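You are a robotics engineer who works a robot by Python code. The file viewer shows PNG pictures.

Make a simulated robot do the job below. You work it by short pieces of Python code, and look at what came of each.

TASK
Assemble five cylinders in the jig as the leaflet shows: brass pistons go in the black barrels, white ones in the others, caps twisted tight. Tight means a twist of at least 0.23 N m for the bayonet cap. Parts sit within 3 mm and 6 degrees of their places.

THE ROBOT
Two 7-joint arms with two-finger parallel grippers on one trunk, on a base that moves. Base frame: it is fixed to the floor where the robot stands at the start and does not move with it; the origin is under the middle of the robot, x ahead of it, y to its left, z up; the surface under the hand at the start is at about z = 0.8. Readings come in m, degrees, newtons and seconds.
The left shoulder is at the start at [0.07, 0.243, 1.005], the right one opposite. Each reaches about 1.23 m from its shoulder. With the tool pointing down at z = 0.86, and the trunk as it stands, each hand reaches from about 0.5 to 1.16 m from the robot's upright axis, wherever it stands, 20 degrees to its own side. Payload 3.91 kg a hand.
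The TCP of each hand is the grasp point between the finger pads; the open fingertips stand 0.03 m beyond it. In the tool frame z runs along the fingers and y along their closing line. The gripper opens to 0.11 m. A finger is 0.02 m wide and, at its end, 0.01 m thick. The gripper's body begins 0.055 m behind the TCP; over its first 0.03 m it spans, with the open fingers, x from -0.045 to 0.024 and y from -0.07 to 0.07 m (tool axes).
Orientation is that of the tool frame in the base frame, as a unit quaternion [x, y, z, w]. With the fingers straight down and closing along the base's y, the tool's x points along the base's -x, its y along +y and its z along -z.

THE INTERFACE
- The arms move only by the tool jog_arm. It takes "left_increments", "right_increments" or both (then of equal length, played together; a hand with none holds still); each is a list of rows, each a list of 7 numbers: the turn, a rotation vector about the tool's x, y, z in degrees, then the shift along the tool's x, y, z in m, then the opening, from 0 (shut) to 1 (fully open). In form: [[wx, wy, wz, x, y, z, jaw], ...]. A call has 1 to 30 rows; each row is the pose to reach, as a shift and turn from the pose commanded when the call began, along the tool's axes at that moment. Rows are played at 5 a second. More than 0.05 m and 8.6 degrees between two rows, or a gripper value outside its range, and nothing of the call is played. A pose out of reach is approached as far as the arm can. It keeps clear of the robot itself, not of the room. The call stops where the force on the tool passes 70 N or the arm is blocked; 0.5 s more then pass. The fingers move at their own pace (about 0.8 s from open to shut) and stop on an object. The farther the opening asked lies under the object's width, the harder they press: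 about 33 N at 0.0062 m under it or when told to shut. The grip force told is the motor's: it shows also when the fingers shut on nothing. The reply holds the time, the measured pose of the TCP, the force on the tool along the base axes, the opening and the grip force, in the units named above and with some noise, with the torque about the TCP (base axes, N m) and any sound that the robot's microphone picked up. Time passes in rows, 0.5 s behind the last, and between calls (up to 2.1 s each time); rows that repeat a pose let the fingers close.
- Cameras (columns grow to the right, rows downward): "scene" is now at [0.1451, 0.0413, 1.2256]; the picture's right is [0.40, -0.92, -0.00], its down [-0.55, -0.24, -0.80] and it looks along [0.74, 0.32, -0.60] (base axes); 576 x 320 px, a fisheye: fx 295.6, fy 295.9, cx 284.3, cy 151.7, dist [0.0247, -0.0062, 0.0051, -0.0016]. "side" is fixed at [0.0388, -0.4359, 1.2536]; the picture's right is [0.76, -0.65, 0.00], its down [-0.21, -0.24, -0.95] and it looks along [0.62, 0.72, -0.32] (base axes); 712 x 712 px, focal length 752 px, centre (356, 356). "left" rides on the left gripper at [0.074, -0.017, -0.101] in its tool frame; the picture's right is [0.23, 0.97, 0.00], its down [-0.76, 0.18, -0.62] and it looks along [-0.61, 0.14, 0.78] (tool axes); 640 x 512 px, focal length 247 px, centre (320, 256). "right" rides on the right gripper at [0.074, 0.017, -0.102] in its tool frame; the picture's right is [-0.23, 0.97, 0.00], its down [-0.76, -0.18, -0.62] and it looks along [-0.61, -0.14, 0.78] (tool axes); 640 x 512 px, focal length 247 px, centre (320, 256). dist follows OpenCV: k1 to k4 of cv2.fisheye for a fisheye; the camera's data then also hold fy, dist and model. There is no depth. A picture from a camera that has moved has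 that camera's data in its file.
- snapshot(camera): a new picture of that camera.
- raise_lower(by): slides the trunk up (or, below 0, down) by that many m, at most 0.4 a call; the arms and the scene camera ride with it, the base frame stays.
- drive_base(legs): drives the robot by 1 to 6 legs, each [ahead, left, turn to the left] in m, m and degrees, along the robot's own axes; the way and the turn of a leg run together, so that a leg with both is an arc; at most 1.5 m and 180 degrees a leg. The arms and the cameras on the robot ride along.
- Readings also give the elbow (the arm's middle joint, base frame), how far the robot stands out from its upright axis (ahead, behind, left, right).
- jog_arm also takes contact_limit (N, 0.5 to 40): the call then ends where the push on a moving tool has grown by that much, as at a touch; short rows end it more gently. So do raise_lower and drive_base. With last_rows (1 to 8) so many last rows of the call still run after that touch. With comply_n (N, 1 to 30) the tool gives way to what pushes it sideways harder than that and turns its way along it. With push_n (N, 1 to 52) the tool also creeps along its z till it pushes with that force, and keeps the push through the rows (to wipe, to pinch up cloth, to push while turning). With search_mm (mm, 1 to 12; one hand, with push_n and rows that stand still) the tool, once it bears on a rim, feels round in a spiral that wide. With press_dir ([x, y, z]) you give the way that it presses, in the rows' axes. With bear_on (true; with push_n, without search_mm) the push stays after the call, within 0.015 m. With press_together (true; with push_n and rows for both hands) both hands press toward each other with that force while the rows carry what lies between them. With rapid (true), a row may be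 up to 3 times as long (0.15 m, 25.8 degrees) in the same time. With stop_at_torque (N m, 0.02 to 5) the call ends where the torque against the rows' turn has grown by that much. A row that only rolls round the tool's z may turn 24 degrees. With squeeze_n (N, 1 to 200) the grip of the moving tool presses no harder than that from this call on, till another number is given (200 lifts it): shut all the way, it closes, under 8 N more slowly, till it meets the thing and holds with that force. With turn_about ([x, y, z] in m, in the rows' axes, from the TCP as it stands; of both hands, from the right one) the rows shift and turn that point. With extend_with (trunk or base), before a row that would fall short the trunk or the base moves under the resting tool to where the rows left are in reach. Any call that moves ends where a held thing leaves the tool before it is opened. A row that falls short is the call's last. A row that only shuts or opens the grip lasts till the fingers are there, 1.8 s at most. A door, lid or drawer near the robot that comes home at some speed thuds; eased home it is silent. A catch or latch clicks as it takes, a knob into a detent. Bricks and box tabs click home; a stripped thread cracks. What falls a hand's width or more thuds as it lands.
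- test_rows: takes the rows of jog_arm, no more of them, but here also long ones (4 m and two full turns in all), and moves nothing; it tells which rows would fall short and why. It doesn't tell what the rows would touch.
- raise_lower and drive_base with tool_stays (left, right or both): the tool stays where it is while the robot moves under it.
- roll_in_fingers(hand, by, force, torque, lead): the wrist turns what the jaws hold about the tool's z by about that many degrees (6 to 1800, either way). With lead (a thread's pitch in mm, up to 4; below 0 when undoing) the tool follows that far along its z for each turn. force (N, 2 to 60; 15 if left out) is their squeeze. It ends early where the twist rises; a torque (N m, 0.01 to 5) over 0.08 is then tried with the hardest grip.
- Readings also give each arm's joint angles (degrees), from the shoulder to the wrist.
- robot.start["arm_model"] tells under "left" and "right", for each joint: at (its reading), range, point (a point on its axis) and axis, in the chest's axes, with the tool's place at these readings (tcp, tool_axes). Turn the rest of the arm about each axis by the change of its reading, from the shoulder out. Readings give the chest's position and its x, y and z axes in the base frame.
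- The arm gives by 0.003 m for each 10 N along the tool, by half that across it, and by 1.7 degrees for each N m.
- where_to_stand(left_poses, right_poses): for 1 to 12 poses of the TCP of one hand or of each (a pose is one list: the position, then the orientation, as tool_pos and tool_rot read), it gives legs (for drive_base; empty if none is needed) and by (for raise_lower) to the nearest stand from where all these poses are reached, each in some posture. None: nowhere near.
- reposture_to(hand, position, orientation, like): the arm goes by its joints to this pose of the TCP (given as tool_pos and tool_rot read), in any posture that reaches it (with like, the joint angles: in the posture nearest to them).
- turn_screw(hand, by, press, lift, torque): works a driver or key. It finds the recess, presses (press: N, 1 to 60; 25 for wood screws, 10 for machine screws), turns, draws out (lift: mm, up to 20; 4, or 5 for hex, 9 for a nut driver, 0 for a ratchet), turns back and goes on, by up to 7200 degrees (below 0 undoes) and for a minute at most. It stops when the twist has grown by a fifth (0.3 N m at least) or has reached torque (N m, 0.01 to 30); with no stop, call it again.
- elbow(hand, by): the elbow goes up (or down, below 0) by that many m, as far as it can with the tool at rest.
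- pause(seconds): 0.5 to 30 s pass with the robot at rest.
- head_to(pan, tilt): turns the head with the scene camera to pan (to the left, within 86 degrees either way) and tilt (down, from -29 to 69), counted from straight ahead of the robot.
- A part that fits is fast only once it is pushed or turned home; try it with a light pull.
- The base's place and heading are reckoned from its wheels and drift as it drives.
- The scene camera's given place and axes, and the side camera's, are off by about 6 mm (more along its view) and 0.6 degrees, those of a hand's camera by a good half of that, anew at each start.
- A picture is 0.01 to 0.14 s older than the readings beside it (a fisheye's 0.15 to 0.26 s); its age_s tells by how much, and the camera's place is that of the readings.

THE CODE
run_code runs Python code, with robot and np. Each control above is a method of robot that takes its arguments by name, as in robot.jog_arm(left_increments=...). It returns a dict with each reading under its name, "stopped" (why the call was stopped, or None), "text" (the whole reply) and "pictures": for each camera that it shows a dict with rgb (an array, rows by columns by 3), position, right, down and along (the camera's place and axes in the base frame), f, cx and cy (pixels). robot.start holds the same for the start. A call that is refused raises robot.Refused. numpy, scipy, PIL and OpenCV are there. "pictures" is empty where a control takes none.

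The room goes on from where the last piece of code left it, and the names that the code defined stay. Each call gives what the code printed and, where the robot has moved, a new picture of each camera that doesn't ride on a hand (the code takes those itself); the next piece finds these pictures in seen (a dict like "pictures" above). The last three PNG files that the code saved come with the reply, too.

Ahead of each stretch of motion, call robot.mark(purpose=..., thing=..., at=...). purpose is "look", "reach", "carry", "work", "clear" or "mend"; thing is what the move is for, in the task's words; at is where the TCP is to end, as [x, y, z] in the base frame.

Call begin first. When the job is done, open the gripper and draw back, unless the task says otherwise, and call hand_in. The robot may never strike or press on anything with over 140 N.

Request:
begin()

```text
The code runs in /workdir/runs/start0.
time_s: 0.0
left_tool_pos: [0.5844, 0.5388, 1.0447]
left_tool_rot: [0.0, 1.0, 0.0, -0.001]
left_ft_force: [-0.4, -0.3, 0.4]
left_wrist_torque: [-0.04, 0.01, 0.01]
left_opening: 0.1099
left_gripper_force: 0.0
left_joint angles: [88.5, 80.3, -60.4, 114.1, 101.6, -115.4, 36.3]
left_elbow: [0.1935, 0.77, 1.0196]
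right_tool_pos: [0.7206, 0.0249, 1.1039]
right_tool_rot: [0.0, 1.0, -0.001, 0.0]
right_ft_force: [0.2, -0.3, 0.6]
right_wrist_torque: [0.02, -0.01, 0.01]
right_opening: 0.1099
right_gripper_force: 0.1
right_joint angles: [96.7, 21.6, -66.0, 95.9, -80.7, 115.3, -102.3]
right_elbow: [0.5803, -0.411, 1.0802]
trunk travel left (down, up): [-0.45, 0.49]
robot x, y, heading: [-0.0008, -0.0004, 0.2]
stands out: [0.776, 0.27, 0.86, 0.496]
chest position: [0.0088, 0.004, 1.0046]
chest axes: [[1.0, 0.0, -0.0086], [0.0, 1.0, -0.0037], [0.0086, 0.0037, 1.0]]
head pan, tilt: [23.5, 36.0]
at 0 s; pictures: scene, side
```

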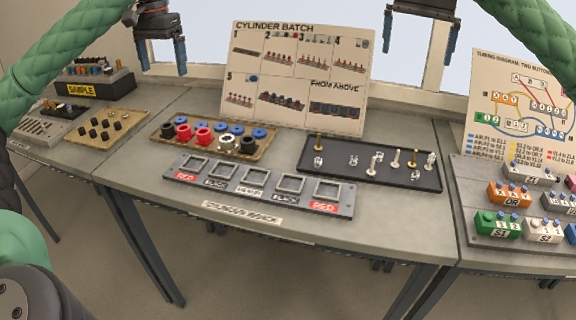

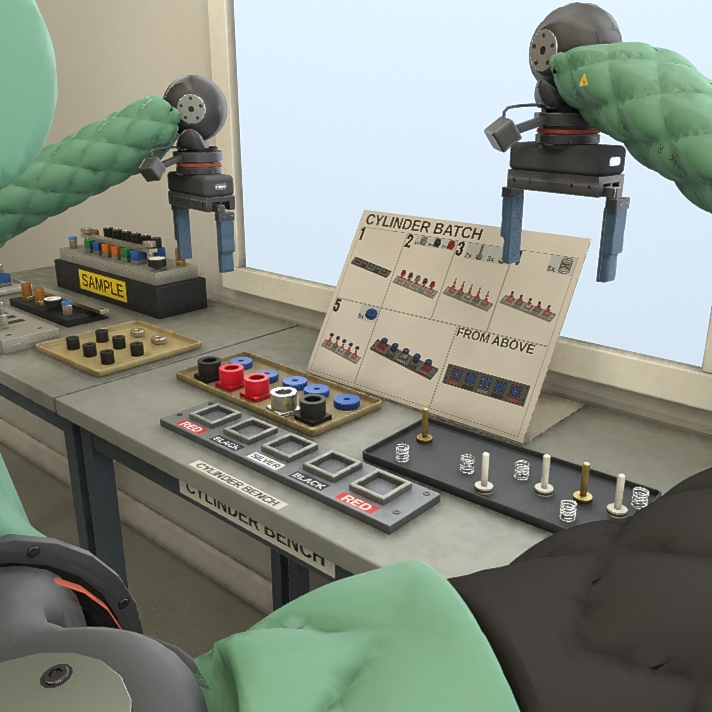

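```python
import cv2, json
from PIL import Image
print(robot.start.keys())
print(robot.start['arm_model'])
P={}
for c in ['scene','side','left','right']:
    r=robot.snapshot(camera=c)
    P[c]=r['pictures'][c]
    print(c,{k:v for k,v in P[c].items() if k!='rgb'})
Image.fromarray(P['left']['rgb']).resize((1280,1024),Image.LANCZOS).save('l.png')
Image.fromarray(P['right']['rgb']).resize((1280,1024),Image.LANCZOS).save('r.png')
Image.fromarray(P['side']['rgb'][190:460,290:610]).resize((1280,1080),Image.LANCZOS).save('s.png')
```

```text
dict_keys(['stopped', 'text', 'time_s', 'left_tool_pos', 'left_tool_rot', 'left_ft_force', 'left_wrist_torque', 'left_opening', 'left_gripper_force', 'left_joint angles', 'left_elbow', 'right_tool_pos', 'right_tool_rot', 'right_ft_force', 'right_wrist_torque', 'right_opening', 'right_gripper_force', 'right_joint angles', 'right_elbow', 'trunk travel left (down, up)', 'robot x, y, heading', 'stands out', 'chest position', 'chest axes', 'head pan, tilt', 'pictures', 'arm_model'])
{'left': {'at': [88.53, 80.28, -60.38, 114.1, 101.64, -115.41, 36.3], 'range': [[-66.0, 170.0], [-23.0, 147.0], [-147.0, 147.0], [2.0, 144.0], [-164.0, 164.0], [-115.0, 115.0], [-172.0, 172.0]], 'point': [[0.0614, 0.1522, 0.0018], [0.0614, 0.2388, 0.0022], [0.0887, 0.3987, 0.0023], [0.1847, 0.7663, 0.0203], [0.3187, 0.7115, 0.0974], [0.5634, 0.5289, 0.2457], [0.5643, 0.5293, 0.1907]], 'axis': [[0.0, -1.0, -0.0037], [0.017, -0.0037, 0.9998], [-0.1687, -0.9857, -0.0008], [0.4722, -0.0802, -0.8778], [-0.7208, 0.538, -0.4369], [-0.5922, -0.8057, -0.0151], [-0.016, -0.007, 0.9998]], 'slides': [False, False, False, False, False, False, False], 'tcp': [0.5664, 0.5302, 0.0558], 'tool_axes': [[-0.9999, 0.0004, -0.016], [0.0003, 1.0, 0.007], [0.016, 0.007, -0.9998]]}, 'right':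 {'at': [96.71, 21.58, -65.97, 95.86, -80.66, 115.26, -102.35], 'range': [[-66.0, 170.0], [-23.0, 147.0], [-147.0, 147.0], [2.0, 144.0], [-164.0, 164.0], [-115.0, 115.0], [-172.0, 172.0]], 'point': [[0.0614, -0.1596, 0.0007], [0.0614, -0.2462, 0.0004], [0.211, -0.3059, 0.0191], [0.5708, -0.4139, 0.0794], [0.6357, -0.2836, 0.1548], [0.699, 0.0154, 0.3025], [0.6999, 0.0158, 0.2476]], 'axis': [[0.0, -1.0, -0.0037], [0.1254, 0.0037, -0.9921], [0.9226, -0.3683, 0.1152], [-0.2631, -0.3819, 0.8859], [0.1865, 0.8808, 0.4351], [-0.9767, 0.214, -0.0147], [0.0164, 0.006, -0.9998]], 'slides': [False, False, False, False, False, False, False], 'tcp': [0.7021, 0.0166, 0.1126], 'tool_axes': [[-0.9999, 0.0002, -0.0164], [0.0001, 1.0, 0.006], [0.0164, 0.006, -0.9998]]}}
scene {'position': array([0.1451, 0.0413, 1.2256]), 'right': array([ 3.991e-01, -9.169e-01, -1.000e-04]), 'down': array([-0.546 , -0.2376, -0.8034]), 'along': array([ 0.7366,  0.3207, -0.5955]), 'f': 295.6, 'cx': 284.3, 'cy': 151.7, 'fy': 295.9, 'dist': array([ 0.0247, -0.0062,  0.0051, -0.0016]), 'model': 'fisheye', 'age_s': 0.238}
side {'position': array([ 0.0388, -0.4359,  1.2536]), 'right': array([ 0.7562, -0.6544,  0.    ]), 'down': array([-0.21  , -0.2427, -0.9471]), 'along': array([ 0.6198,  0.7162, -0.3209]), 'f': 752.4, 'cx': 356.0, 'cy': 356.0, 'age_s': 0.125}
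left {'position': array([0.5096, 0.5197, 1.1464]), 'right': array([-0.2285,  0.9735, -0.0021]), 'down': array([0.762 , 0.1802, 0.6219]), 'along': array([ 0.6058,  0.1406, -0.783 ]), 'f': 246.8, 'cx': 320.0, 'cy': 256.0, 'age_s': 0.025}
right {'position': array([0.6472, 0.0415, 1.2059]), 'right': array([ 2.284e-01,  9.736e-01, -9.000e-04]), 'down': array([ 0.7616, -0.1781,  0.6231]), 'along': array([ 0.6064, -0.1429, -0.7822]), 'f': 246.8, 'cx': 320.0, 'cy': 256.0, 'age_s': 0.04}
at 0 s; pictures: l.png, r.png, s.png
```

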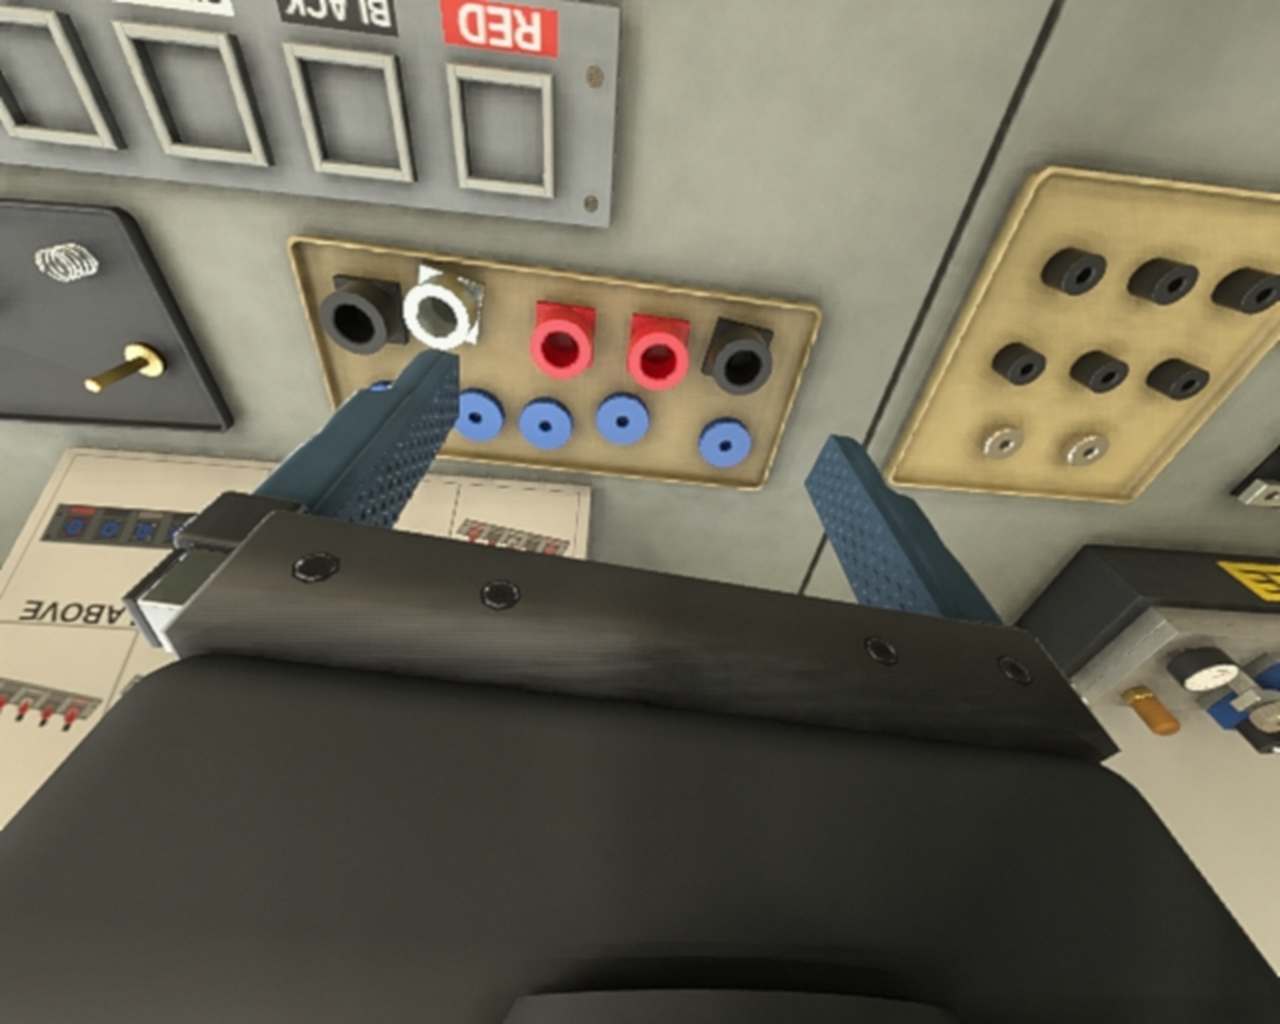

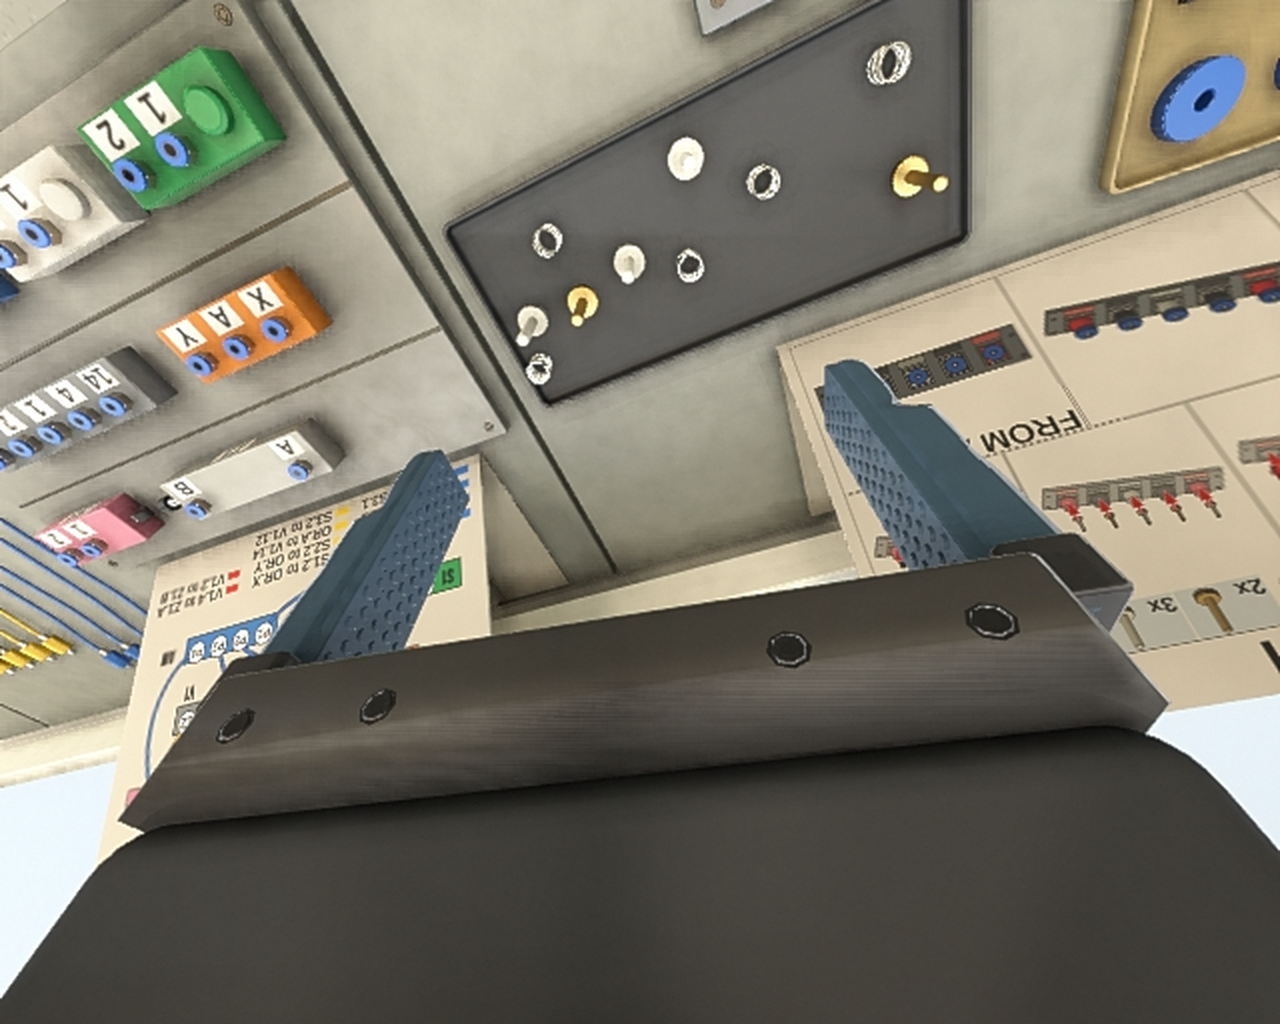

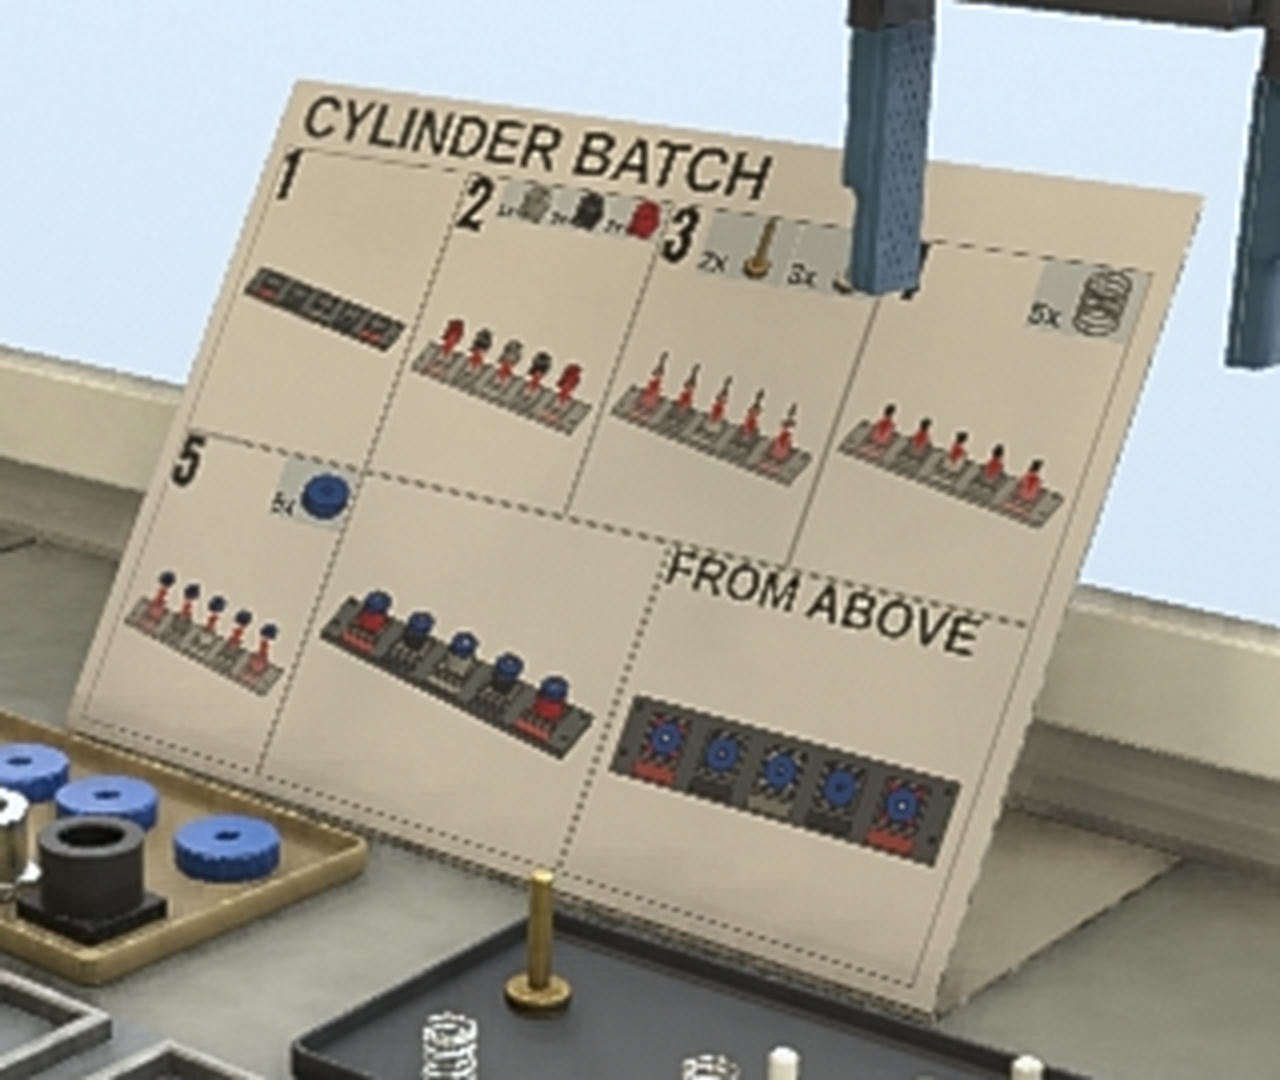

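```python
from scipy.spatial.transform import Rotation as Rot
from scipy.optimize import least_squares
def snap(c,n=1):
    ps=[robot.snapshot(camera=c)['pictures'][c] for i in range(n)]
    p=dict(ps[-1]); 
    if n>1:
        p['rgb']=np.clip(np.mean([q['rgb'].astype(float) for q in ps],0),0,255).astype(np.uint8)
        for k in ['position','right','down','along']:
            p[k]=np.mean([q[k] for q in ps],0)
    return p
def crop(p,x0,y0,x1,y1,s,name,grid=0):
    im=p['rgb'] if isinstance(p,dict) else p
    c=cv2.resize(im[y0:y1,x0:x1],None,fx=s,fy=s,interpolation=cv2.INTER_CUBIC)
    if grid:
        c=c.copy()
        for x in range((x0//grid+1)*grid,x1,grid):
            X=int((x-x0+0.5)*s); cv2.line(c,(X,0),(X,10),(255,255,0),1); cv2.putText(c,str(x),(X-12,22),0,0.4,(255,255,0),1)
        for y in range((y0//grid+1)*grid,y1,grid):
            Y=int((y-y0+0.5)*s); cv2.line(c,(0,Y),(10,Y),(255,255,0),1); cv2.putText(c,str(y),(12,Y+4),0,0.4,(255,255,0),1)
    if name: Image.fromarray(c).save(name)
    return c
P0={c:snap(c,6) for c in ['scene','side','left','right']}
crop(P0['side'],150,330,450,540,5,'a.png',20)
crop(P0['side'],350,390,680,550,4,'b.png',20)
crop(P0['scene'],140,10,460,240,4,'c.png',20)
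```

```text
at 0 s; pictures: a.png, b.png, c.png
```

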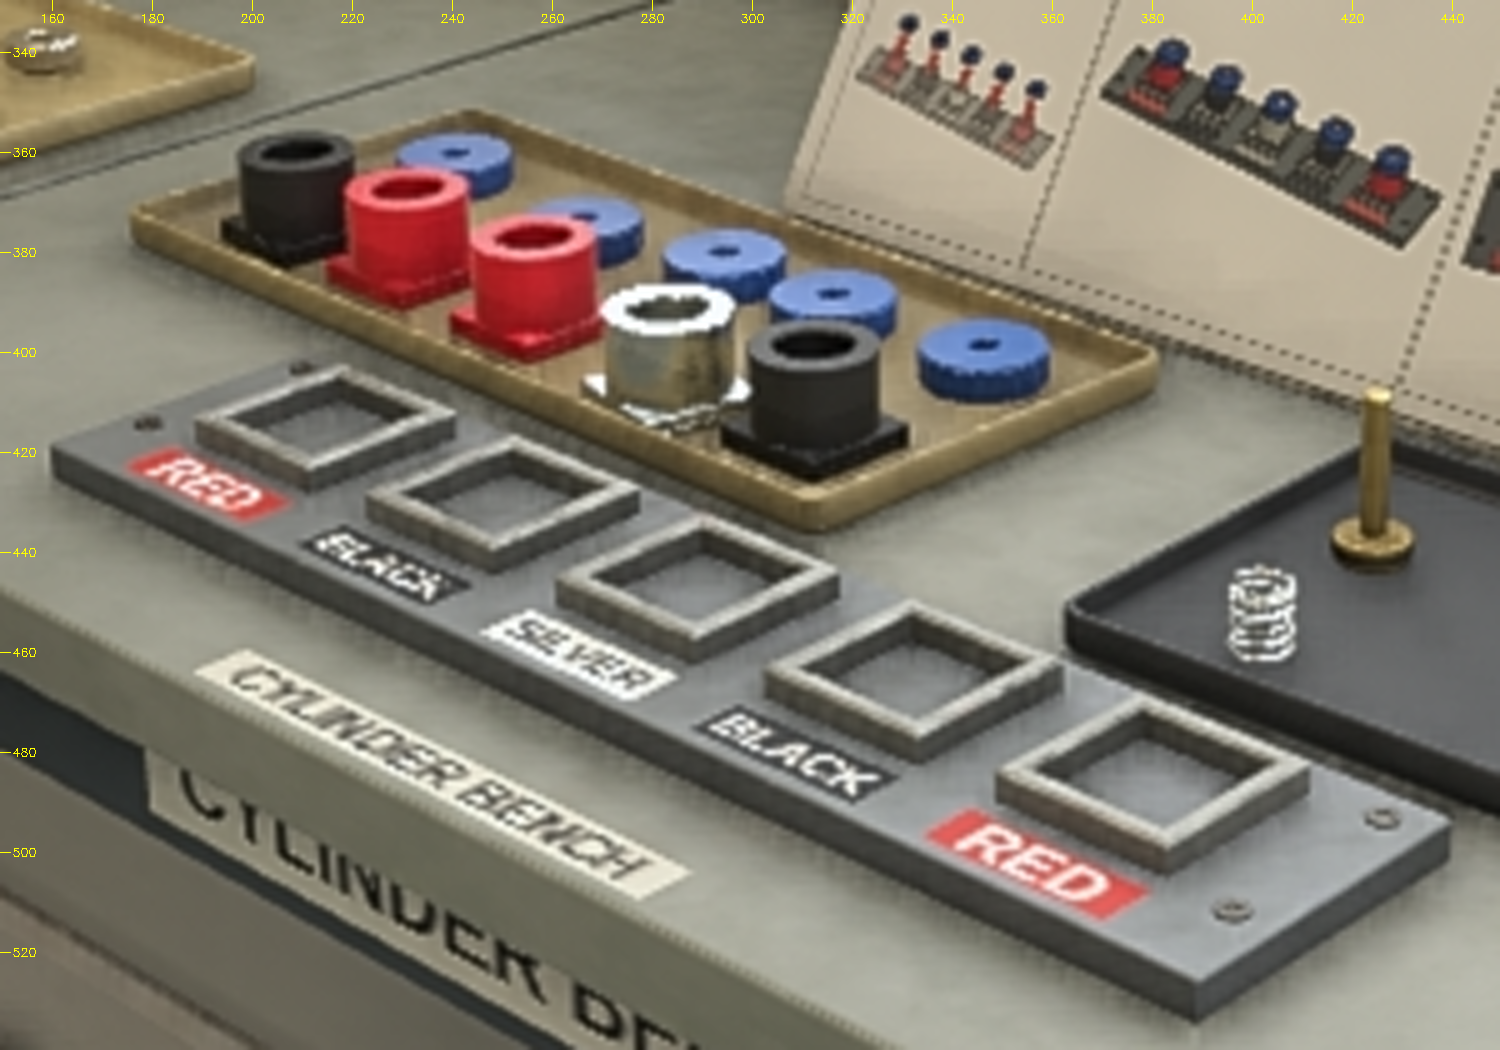

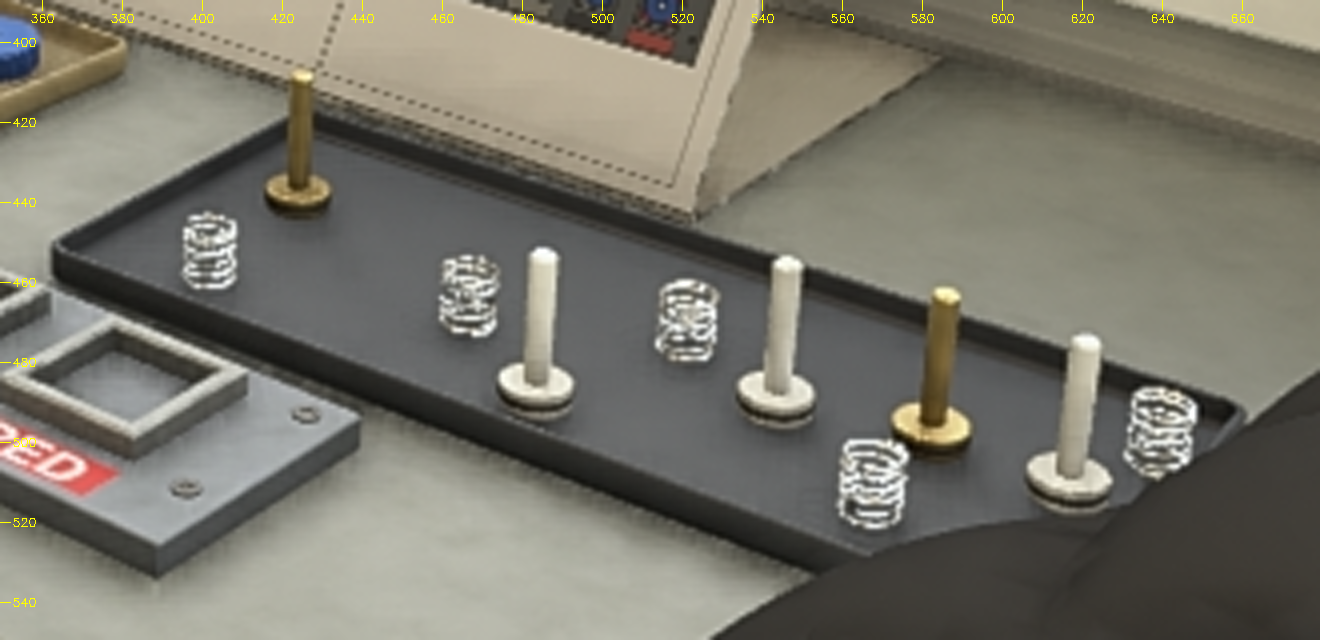

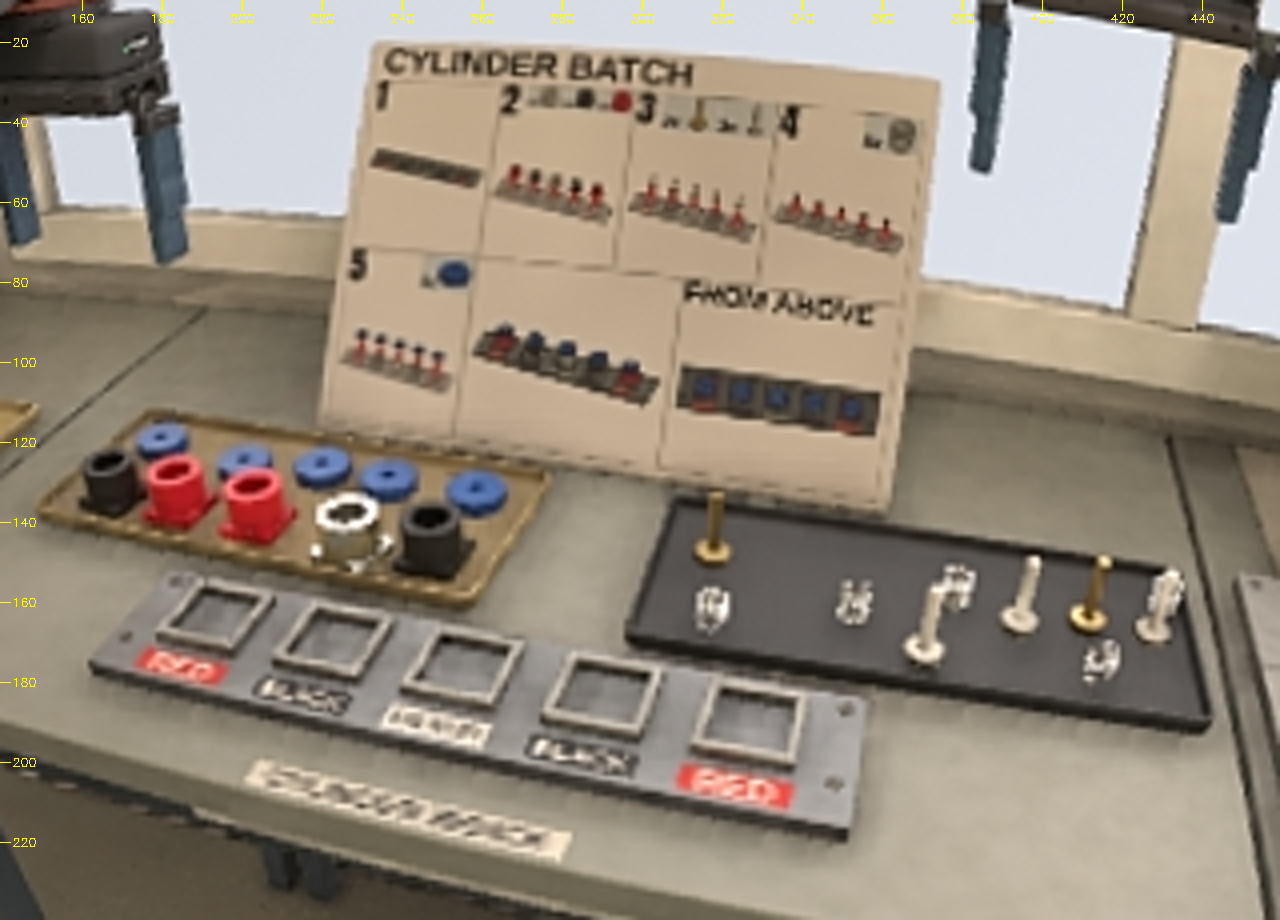

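```python
crop(P0['left'],0,0,330,130,5,'a.png',20)
crop(P0['left'],130,105,420,255,5,'b.png',20)
crop(P0['right'],210,0,500,210,5,'c.png',20)
```

```text
at 0 s; pictures: a.png, b.png, c.png
```

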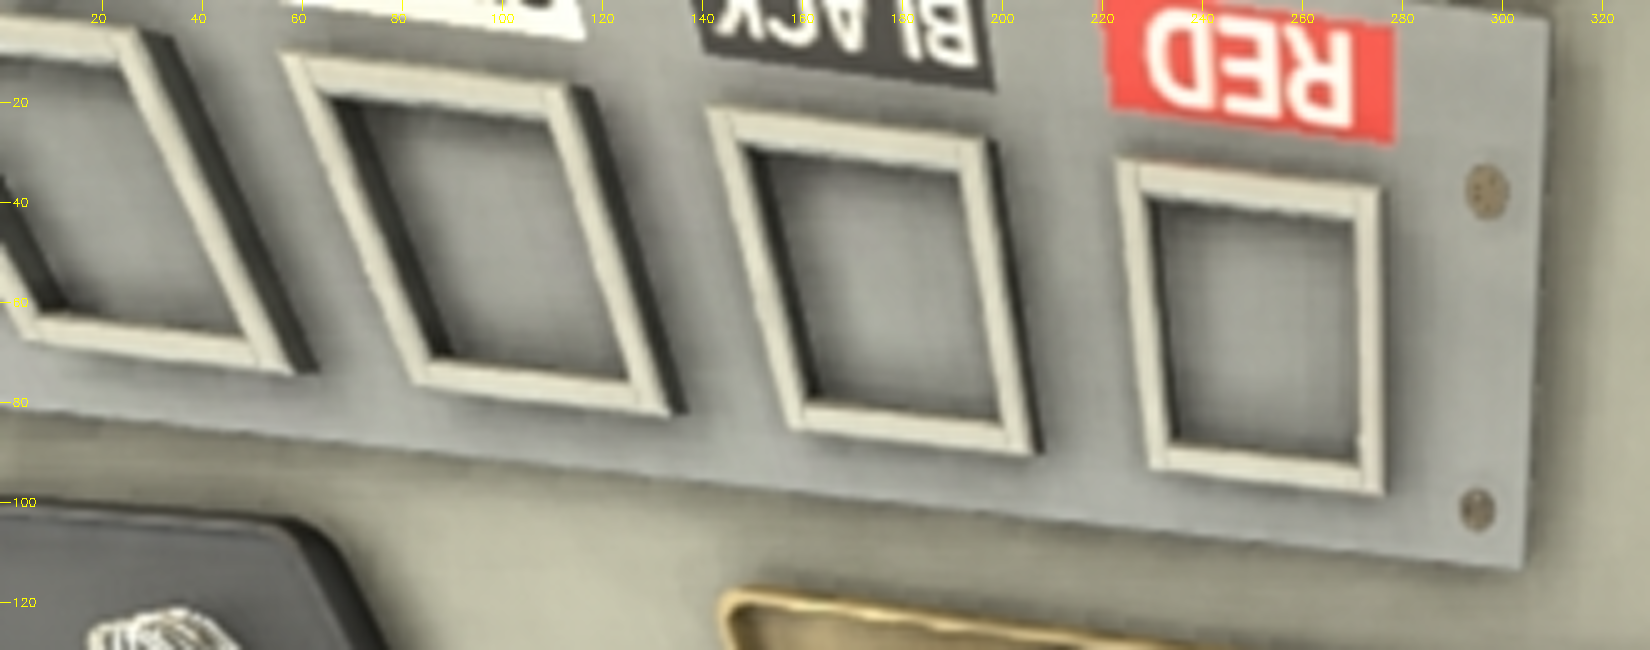

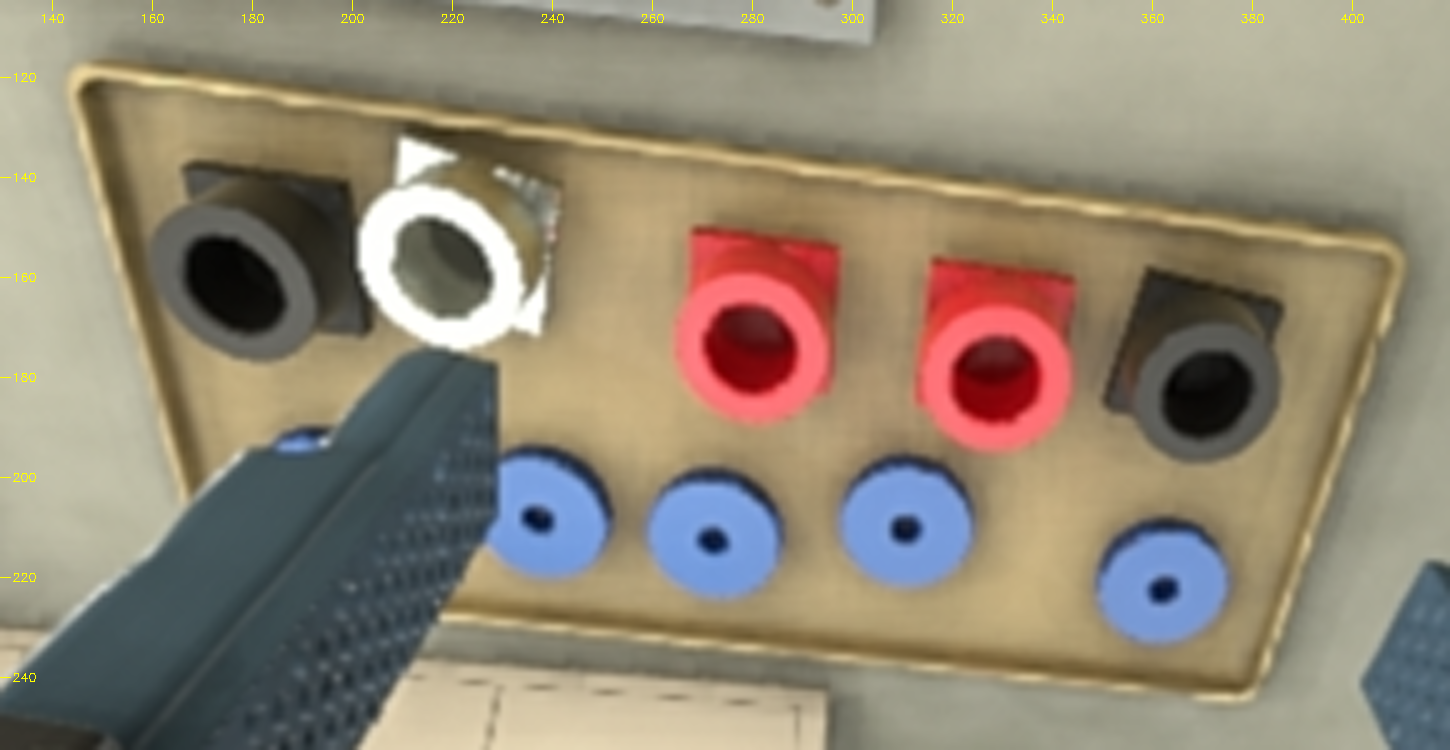

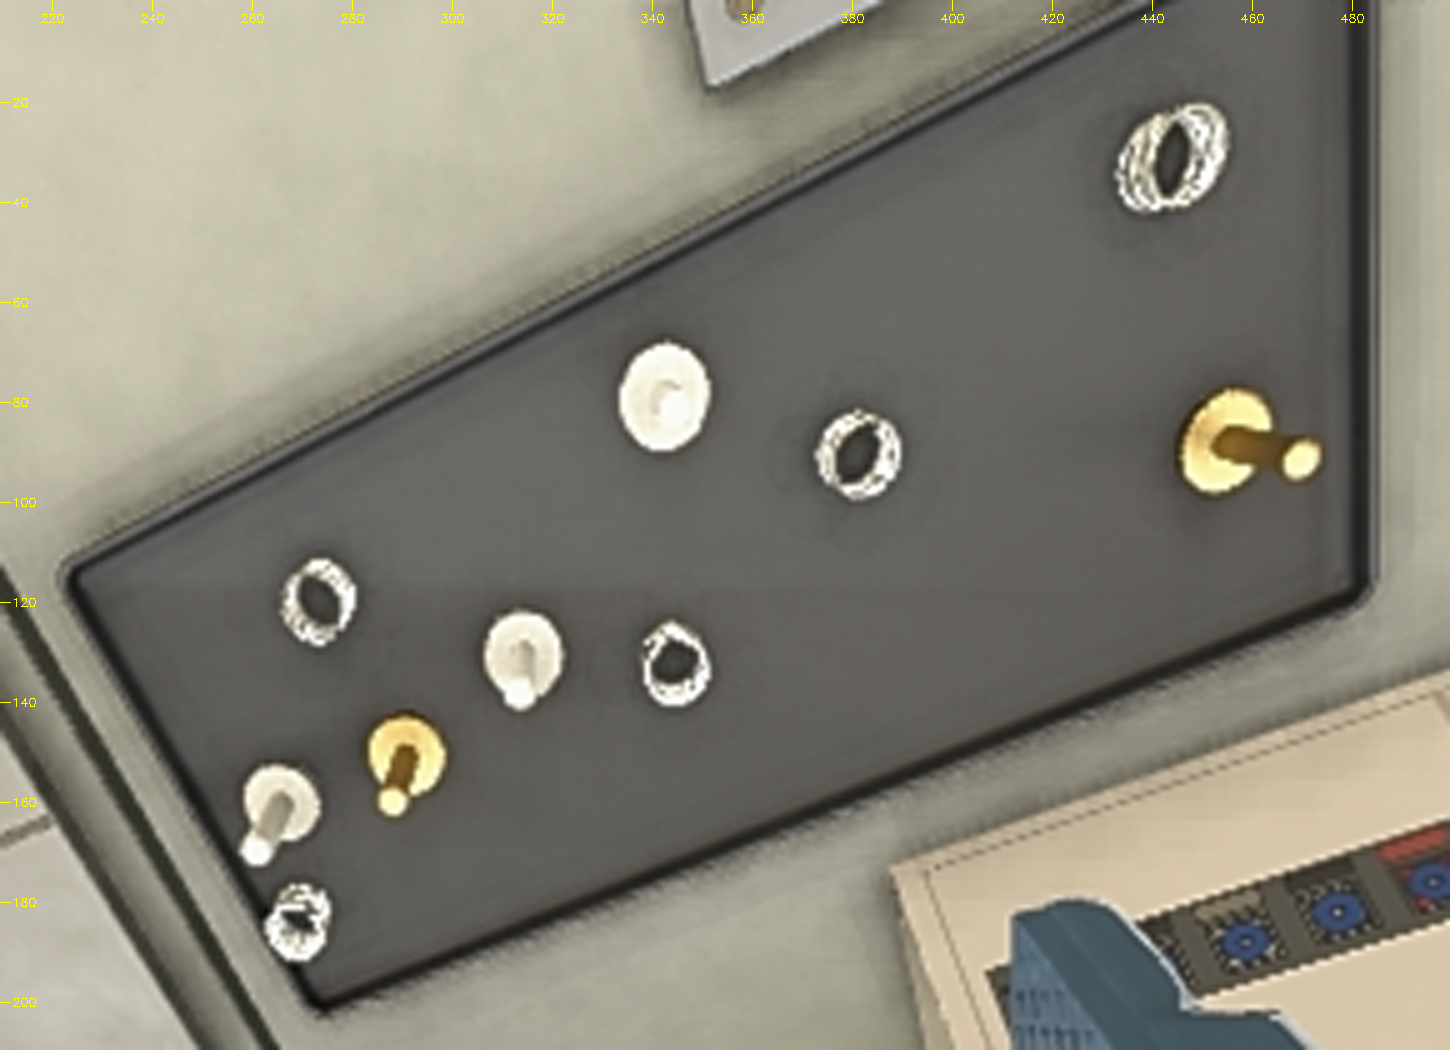

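```python
def camR(p): 
    R=np.array([p['right'],p['down'],p['along']]).T
    u,_,v=np.linalg.svd(R); return u@v
def proj(p,X,d=None):
    R=camR(p); t=np.array(p['position'],float)
    if d is not None:
        t=t+R@d[:3]; R=R@Rot.from_rotvec(d[3:6]).as_matrix()
    Y=(np.atleast_2d(X)-t)@R
    a=Y[:,:2]/Y[:,2:3]
    if p.get('model')=='fisheye':
        r=np.linalg.norm(a,axis=1); th=np.arctan(r); k=p['dist']
        thd=th*(1+k[0]*th**2+k[1]*th**4+k[2]*th**6+k[3]*th**8)
        a=a*(thd/np.maximum(r,1e-9))[:,None]
        return a*[p['f'],p['fy']]+[p['cx'],p['cy']]
    return a*p['f']+[p['cx'],p['cy']]
def ray(p,uv,d=None):
    R=camR(p); t=np.array(p['position'],float)
    if d is not None:
        t=t+R@d[:3]; R=R@Rot.from_rotvec(d[3:6]).as_matrix()
    uv=np.atleast_2d(uv).astype(float)
    if p.get('model')=='fisheye':
        K=np.array([[p['f'],0,p['cx']],[0,p['fy'],p['cy']],[0,0,1]])
        a=cv2.fisheye.undistortPoints(uv[None],K,np.array(p['dist'])).reshape(-1,2)
    else: a=(uv-[p['cx'],p['cy']])/p['f']
    v=np.c_[a,np.ones(len(a))]@R.T
    return t,v
def onz(p,uv,z,d=None):
    t,v=ray(p,uv,d); return t+v*((z-t[2])/v[:,2])[:,None]
obs=[]
def add(cam,x0,y0,s,dct):
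    for k,(X,Y) in dct.items(): obs.append((cam,k,np.array([x0+X/s,y0+Y/s])))
def nest(i,c): return {f'n{i}{k}':v for k,v in zip('abcd',c) if v is not None}
D={}
for i,c in enumerate([[(196,418),(338,366),(456,411),(311,469)],[(366,493),(516,436),(640,486),(492,548)],[(556,577),(708,514),(840,568),(692,639)],[(765,668),(918,598),(1063,662),(921,738)],[(996,769),(1151,693),(1310,765),(1168,848)]]): D.update(nest(i,c))
D.update(s0=(148,424),s1=(303,368),s2=(1383,818),s3=(1233,910),b0=(296,151),b1=(407,187),b2=(534,236),b3=(668,308),b4=(814,343),c0=(456,153),c1=(586,217),c2=(725,250),c3=(833,293),c4=(984,345),pc=(1450,819))
add('side',150,330,5,D)
add('side',350,390,4,dict(p0=(302,75),p1=(543,254),p2=(787,263),p3=(946,294),p4=(1085,342),q0=(298,190),q1=(536,381),q2=(777,392),q3=(931,423),q4=(1069,473),r0=(210,222),r1=(470,266),r2=(689,291),r3=(875,451),r4=(1163,400)))
D={}
for i,c in enumerate([[(1382,186),(1384,494),(1149,468),(1117,157)],[(987,139),(1034,455),(789,428),(706,105)],[(570,85),(672,415),(413,383),(279,51)],[(135,28),(296,374),(22,339),None]]): D.update(nest(i,c))
D.update(s0=(1487,192),s1=(1477,509))
add('left',0,0,5,D)
add('left',130,105,5,dict(b4=(235,281),b3=(441,266),b2=(752,347),b1=(996,377),b0=(1207,393),c0=(1163,590),c1=(905,529),c2=(713,540),c3=(538,519)))
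add('left',0,0,2,dict(p0=(93,384),q0=(143,360)))
add('right',210,0,5,dict(p0=(1301,459),p1=(672,403),p2=(519,693),p3=(393,801),p4=(257,850),q0=(1226,441),q1=(665,396),q2=(524,655),q3=(407,755),q4=(281,803),pc=(707,90),r0=(1186,156),r1=(863,456),r2=(676,667),r3=(317,603),r4=(295,929)))
add('right',0,0,2,dict(c4=(1205,100)))
D=dict(p0=(716,495),p2=(1033,559),p3=(1103,559),q0=(713,550),q1=(924,650),q2=(1020,616),q3=(1089,614),q4=(1155,627),b0=(108,461),b1=(174,468),b2=(252,484),b3=(348,512),b4=(429,519),c0=(162,436),c1=(244,458),c2=(322,463),c3=(389,476),c4=(477,489),s0=(125,637),s1=(178,580),s2=(846,709),s3=(834,783))
add('scene',140,10,4,D)
names=sorted({o[1] for o in obs}); cams=['scene','side','left','right']
def tri(ol,ds={}):
    A=np.zeros((3,3));b=np.zeros(3)
    for c,k,uv in ol:
        t,v=ray(P0[c],uv,ds.get(c)); v=v[0]/np.linalg.norm(v[0]); M=np.eye(3)-np.outer(v,v); A+=M;b+=M@t
    return np.linalg.solve(A,b)
names=[n for n in names if sum(o[1]==n for o in obs)>1]
X0=np.array([tri([o for o in obs if o[1]==n]) for n in names])
sig={'scene':(.006,.6),'side':(.006,.6),'left':(.0035,.35),'right':(.0035,.35)}
def res(x):
    d=x[:24].reshape(4,6); X=x[24:].reshape(-1,3); r=[]
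    for c,k,uv in obs:
        if k in names: r+=list((proj(P0[c],X[names.index(k)],d[cams.index(c)])[0]-uv)/0.4)
    for i,c in enumerate(cams): r+=list(d[i,:3]/sig[c][0]*1.7)+list(d[i,3:]/np.radians(sig[c][1])*1.7)
    for g in 'nbcpqrs':
        z=np.array([X[i,2] for i,n in enumerate(names) if n[0]==g and n!='pc']); r+=list((z-z.mean())/0.0003)
    return np.array(r)
s=least_squares(res,np.r_[np.zeros(24),X0.ravel()],loss='soft_l1')
dd=s.x[:24].reshape(4,6); DC=dict(zip(cams,dd)); X=dict(zip(names,s.x[24:].reshape(-1,3)))
np.set_printoptions(precision=4,suppress=True,linewidth=150)
for c in cams: print(c,DC[c][:3]*1000,np.degrees(DC[c][3:]))
for n in names: print(n,X[n], [round(float(np.linalg.norm(proj(P0[c],X[n],DC[c])[0]-uv)),1) for c,k,uv in obs if k==n])
```

```text
scene [-0.8154 -1.7829 -5.6849] [ 0.5532 -0.7398  0.14  ]
side [ 1.0792  4.3535 -1.2625] [-0.3013 -0.258  -0.112 ]
left [-1.6911  2.67   -2.2019] [-0.0025  0.0527  0.3432]
right [ 4.4013 -3.6704  3.2704] [ 0.0027 -0.2131 -0.0306]
b0 [0.6193 0.6133 0.8368] [0.2, 0.0, 0.2]
b1 [0.6277 0.5582 0.8369] [0.1, 0.2, 0.7]
b2 [0.6342 0.4951 0.8368] [0.3, 0.3, 0.2]
b3 [0.631  0.418  0.8368] [0.0, 0.1, 0.2]
b4 [0.6463 0.3681 0.8368] [0.5, 0.2, 0.5]
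c0 [0.6898 0.6286 0.816 ] [0.1, 0.1, 0.1]
c1 [0.6873 0.5458 0.816 ] [0.2, 0.1, 0.3]
c2 [0.7037 0.4898 0.8161] [0.2, 0.1, 0.2]
c3 [0.708  0.4379 0.816 ] [0.2, 0.2, 0.5]
c4 [0.716  0.3744 0.816 ] [0.2, 0.2, 0.4]
n0a [0.503  0.4723 0.8196] [0.2, 0.1]
n0b [0.5549 0.4792 0.8196] [0.5, 0.3]
n0c [0.562  0.4271 0.8197] [0.2, 0.1]
n0d [0.5104 0.4206 0.8195] [0.3, 0.1]
n1a [0.5134 0.3959 0.8196] [0.1, 0.0]
n1b [0.5655 0.4019 0.8196] [0.4, 0.2]
n1c [0.5723 0.3498 0.8197] [0.2, 0.1]
n1d [0.5205 0.3432 0.8197] [0.3, 0.2]
n2a [0.5235 0.3181 0.8196] [0.1, 0.0]
n2b [0.5758 0.3248 0.8195] [0.9, 0.4]
n2c [0.5818 0.2723 0.8198] [0.5, 0.1]
n2d [0.5306 0.2657 0.8196] [0.8, 0.3]
n3a [0.5335 0.2405 0.8197] [0.1, 0.0]
n3b [0.5863 0.2476 0.8195] [1.0, 0.5]
n3c [0.5918 0.1945 0.8198] [0.3, 0.3]
p0 [0.7167 0.2097 0.8529] [0.1, 0.1, 0.1, 0.7]
p1 [0.6722 0.0676 0.8532] [0.8, 0.2]
p2 [0.724  0.0187 0.853 ] [0.2, 0.5, 0.4]
p3 [ 0.7426 -0.0223  0.8529] [0.2, 0.2, 0.3]
p4 [ 0.7467 -0.0639  0.8529] [0.2, 0.2]
pc [0.6192 0.088  0.8114] [0.4, 0.3]
q0 [0.7164 0.2094 0.8114] [0.6, 0.6, 0.1, 0.1]
q1 [0.6732 0.0684 0.8115] [0.3, 0.2, 0.6]
q2 [0.7237 0.0183 0.8114] [0.4, 0.2, 0.4]
q3 [ 0.7421 -0.0224  0.8115] [0.2, 0.1, 0.5]
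q4 [ 0.7467 -0.0643  0.8115] [0.2, 0.2, 0.4]
r0 [0.6558 0.19   0.8246] [0.2, 0.1]
r1 [0.6961 0.1148 0.8245] [0.1, 0.1]
r2 [0.734  0.0599 0.8245] [0.2, 0.2]
r3 [ 0.6958 -0.0331  0.8244] [0.4, 0.7]
r4 [ 0.7818 -0.0708  0.8246] [0.3, 0.2]
s0 [0.4986 0.4927 0.8124] [0.3, 0.3, 0.6]
s1 [0.5542 0.4997 0.8125] [0.3, 0.0, 0.4]
s2 [0.606  0.0977 0.8125] [0.1, 0.2]
s3 [0.551  0.0904 0.8125] [0.1, 0.1]
at 0 s; pictures: none, as the robot has not moved
```

```python
def ortho(p,cx,cy,z,hw,hh=None,res=0.0002,d=None,yaw=0,tick=0.01):
    # picture: up = +x', left = +y' (frame turned by yaw)
    hh=hh or hw
    W=int(round(2*hw/res));H=int(round(2*hh/res))
    u=(np.arange(W)+.5-W/2)*res; v=(np.arange(H)+.5-H/2)*res
    U,V=np.meshgrid(u,v); a=-V; b=-U; c_,s_=np.cos(np.radians(yaw)),np.sin(np.radians(yaw))
    Xw=np.c_[(cx+a*c_-b*s_).ravel(),(cy+a*s_+b*c_).ravel(),np.full(U.size,z)]
    uv=proj(p,Xw,d)-0.5
    im=cv2.remap(p['rgb'],uv[:,0].reshape(H,W).astype(np.float32),uv[:,1].reshape(H,W).astype(np.float32),cv2.INTER_CUBIC)
    if tick:
        n=int(max(hw,hh)/tick)
        for i in range(-n,n+1):
            for j in range(-n,n+1):
                x=int(round(W/2+i*tick/res-.5));y=int(round(H/2+j*tick/res-.5))
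                cv2.circle(im,(x,y),2 if i==0 and j==0 else 1,(0,255,0),-1)
    return im
NC=np.array([np.mean([X[f'n{i}{k}'] for k in 'abcd'],0) for i in range(3)])
print(NC,np.diff(NC,axis=0),np.linalg.norm(np.diff(NC,axis=0),axis=1))
jy=np.degrees(np.arctan2(*(NC[2]-NC[0])[[0,1]]*[1,-1])); print(jy)
a=np.hstack([ortho(P0['left'],*NC[i],0.035,d=DC['left'],yaw=jy,res=0.00014) for i in range(3)])
Image.fromarray(a).save('a.png')
b1=np.hstack([ortho(P0['left'],*X[f'b{i}'],0.032,d=DC['left'],yaw=jy) for i in range(5)])
b2=np.hstack([ortho(P0['left'],*X[f'b{i}'][:2],0.810,0.032,d=DC['left'],yaw=jy) for i in range(5)])
b3=np.hstack([ortho(P0['side'],*X[f'b{i}'][:2],0.810,0.032,d=DC['side'],yaw=jy) for i in range(5)])
b4=np.hstack([ortho(P0['left'],*X[f'c{i}'],0.032,d=DC['left'],yaw=jy) for i in range(5)])
Image.fromarray(np.vstack([b1,b2,b3,b4])).save('b.png')
c1=np.hstack([ortho(P0['right'],*X[f'q{i}'],0.02,d=DC['right'],yaw=jy,res=0.000125) for i in range(5)])
c2=np.hstack([ortho(P0['right'],*X[f'r{i}'],0.02,d=DC['right'],yaw=jy,res=0.000125) for i in range(5)])
Image.fromarray(np.vstack([c1,c2])).save('c.png')
```

```text
[[0.5326 0.4498 0.8196]
 [0.5429 0.3727 0.8196]
 [0.5529 0.2952 0.8196]] [[ 0.0103 -0.0771  0.    ]
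 [ 0.01   -0.0775 -0.    ]] [0.0778 0.0781]
7.496528251103973
at 0 s; pictures: a.png, b.png, c.png
```

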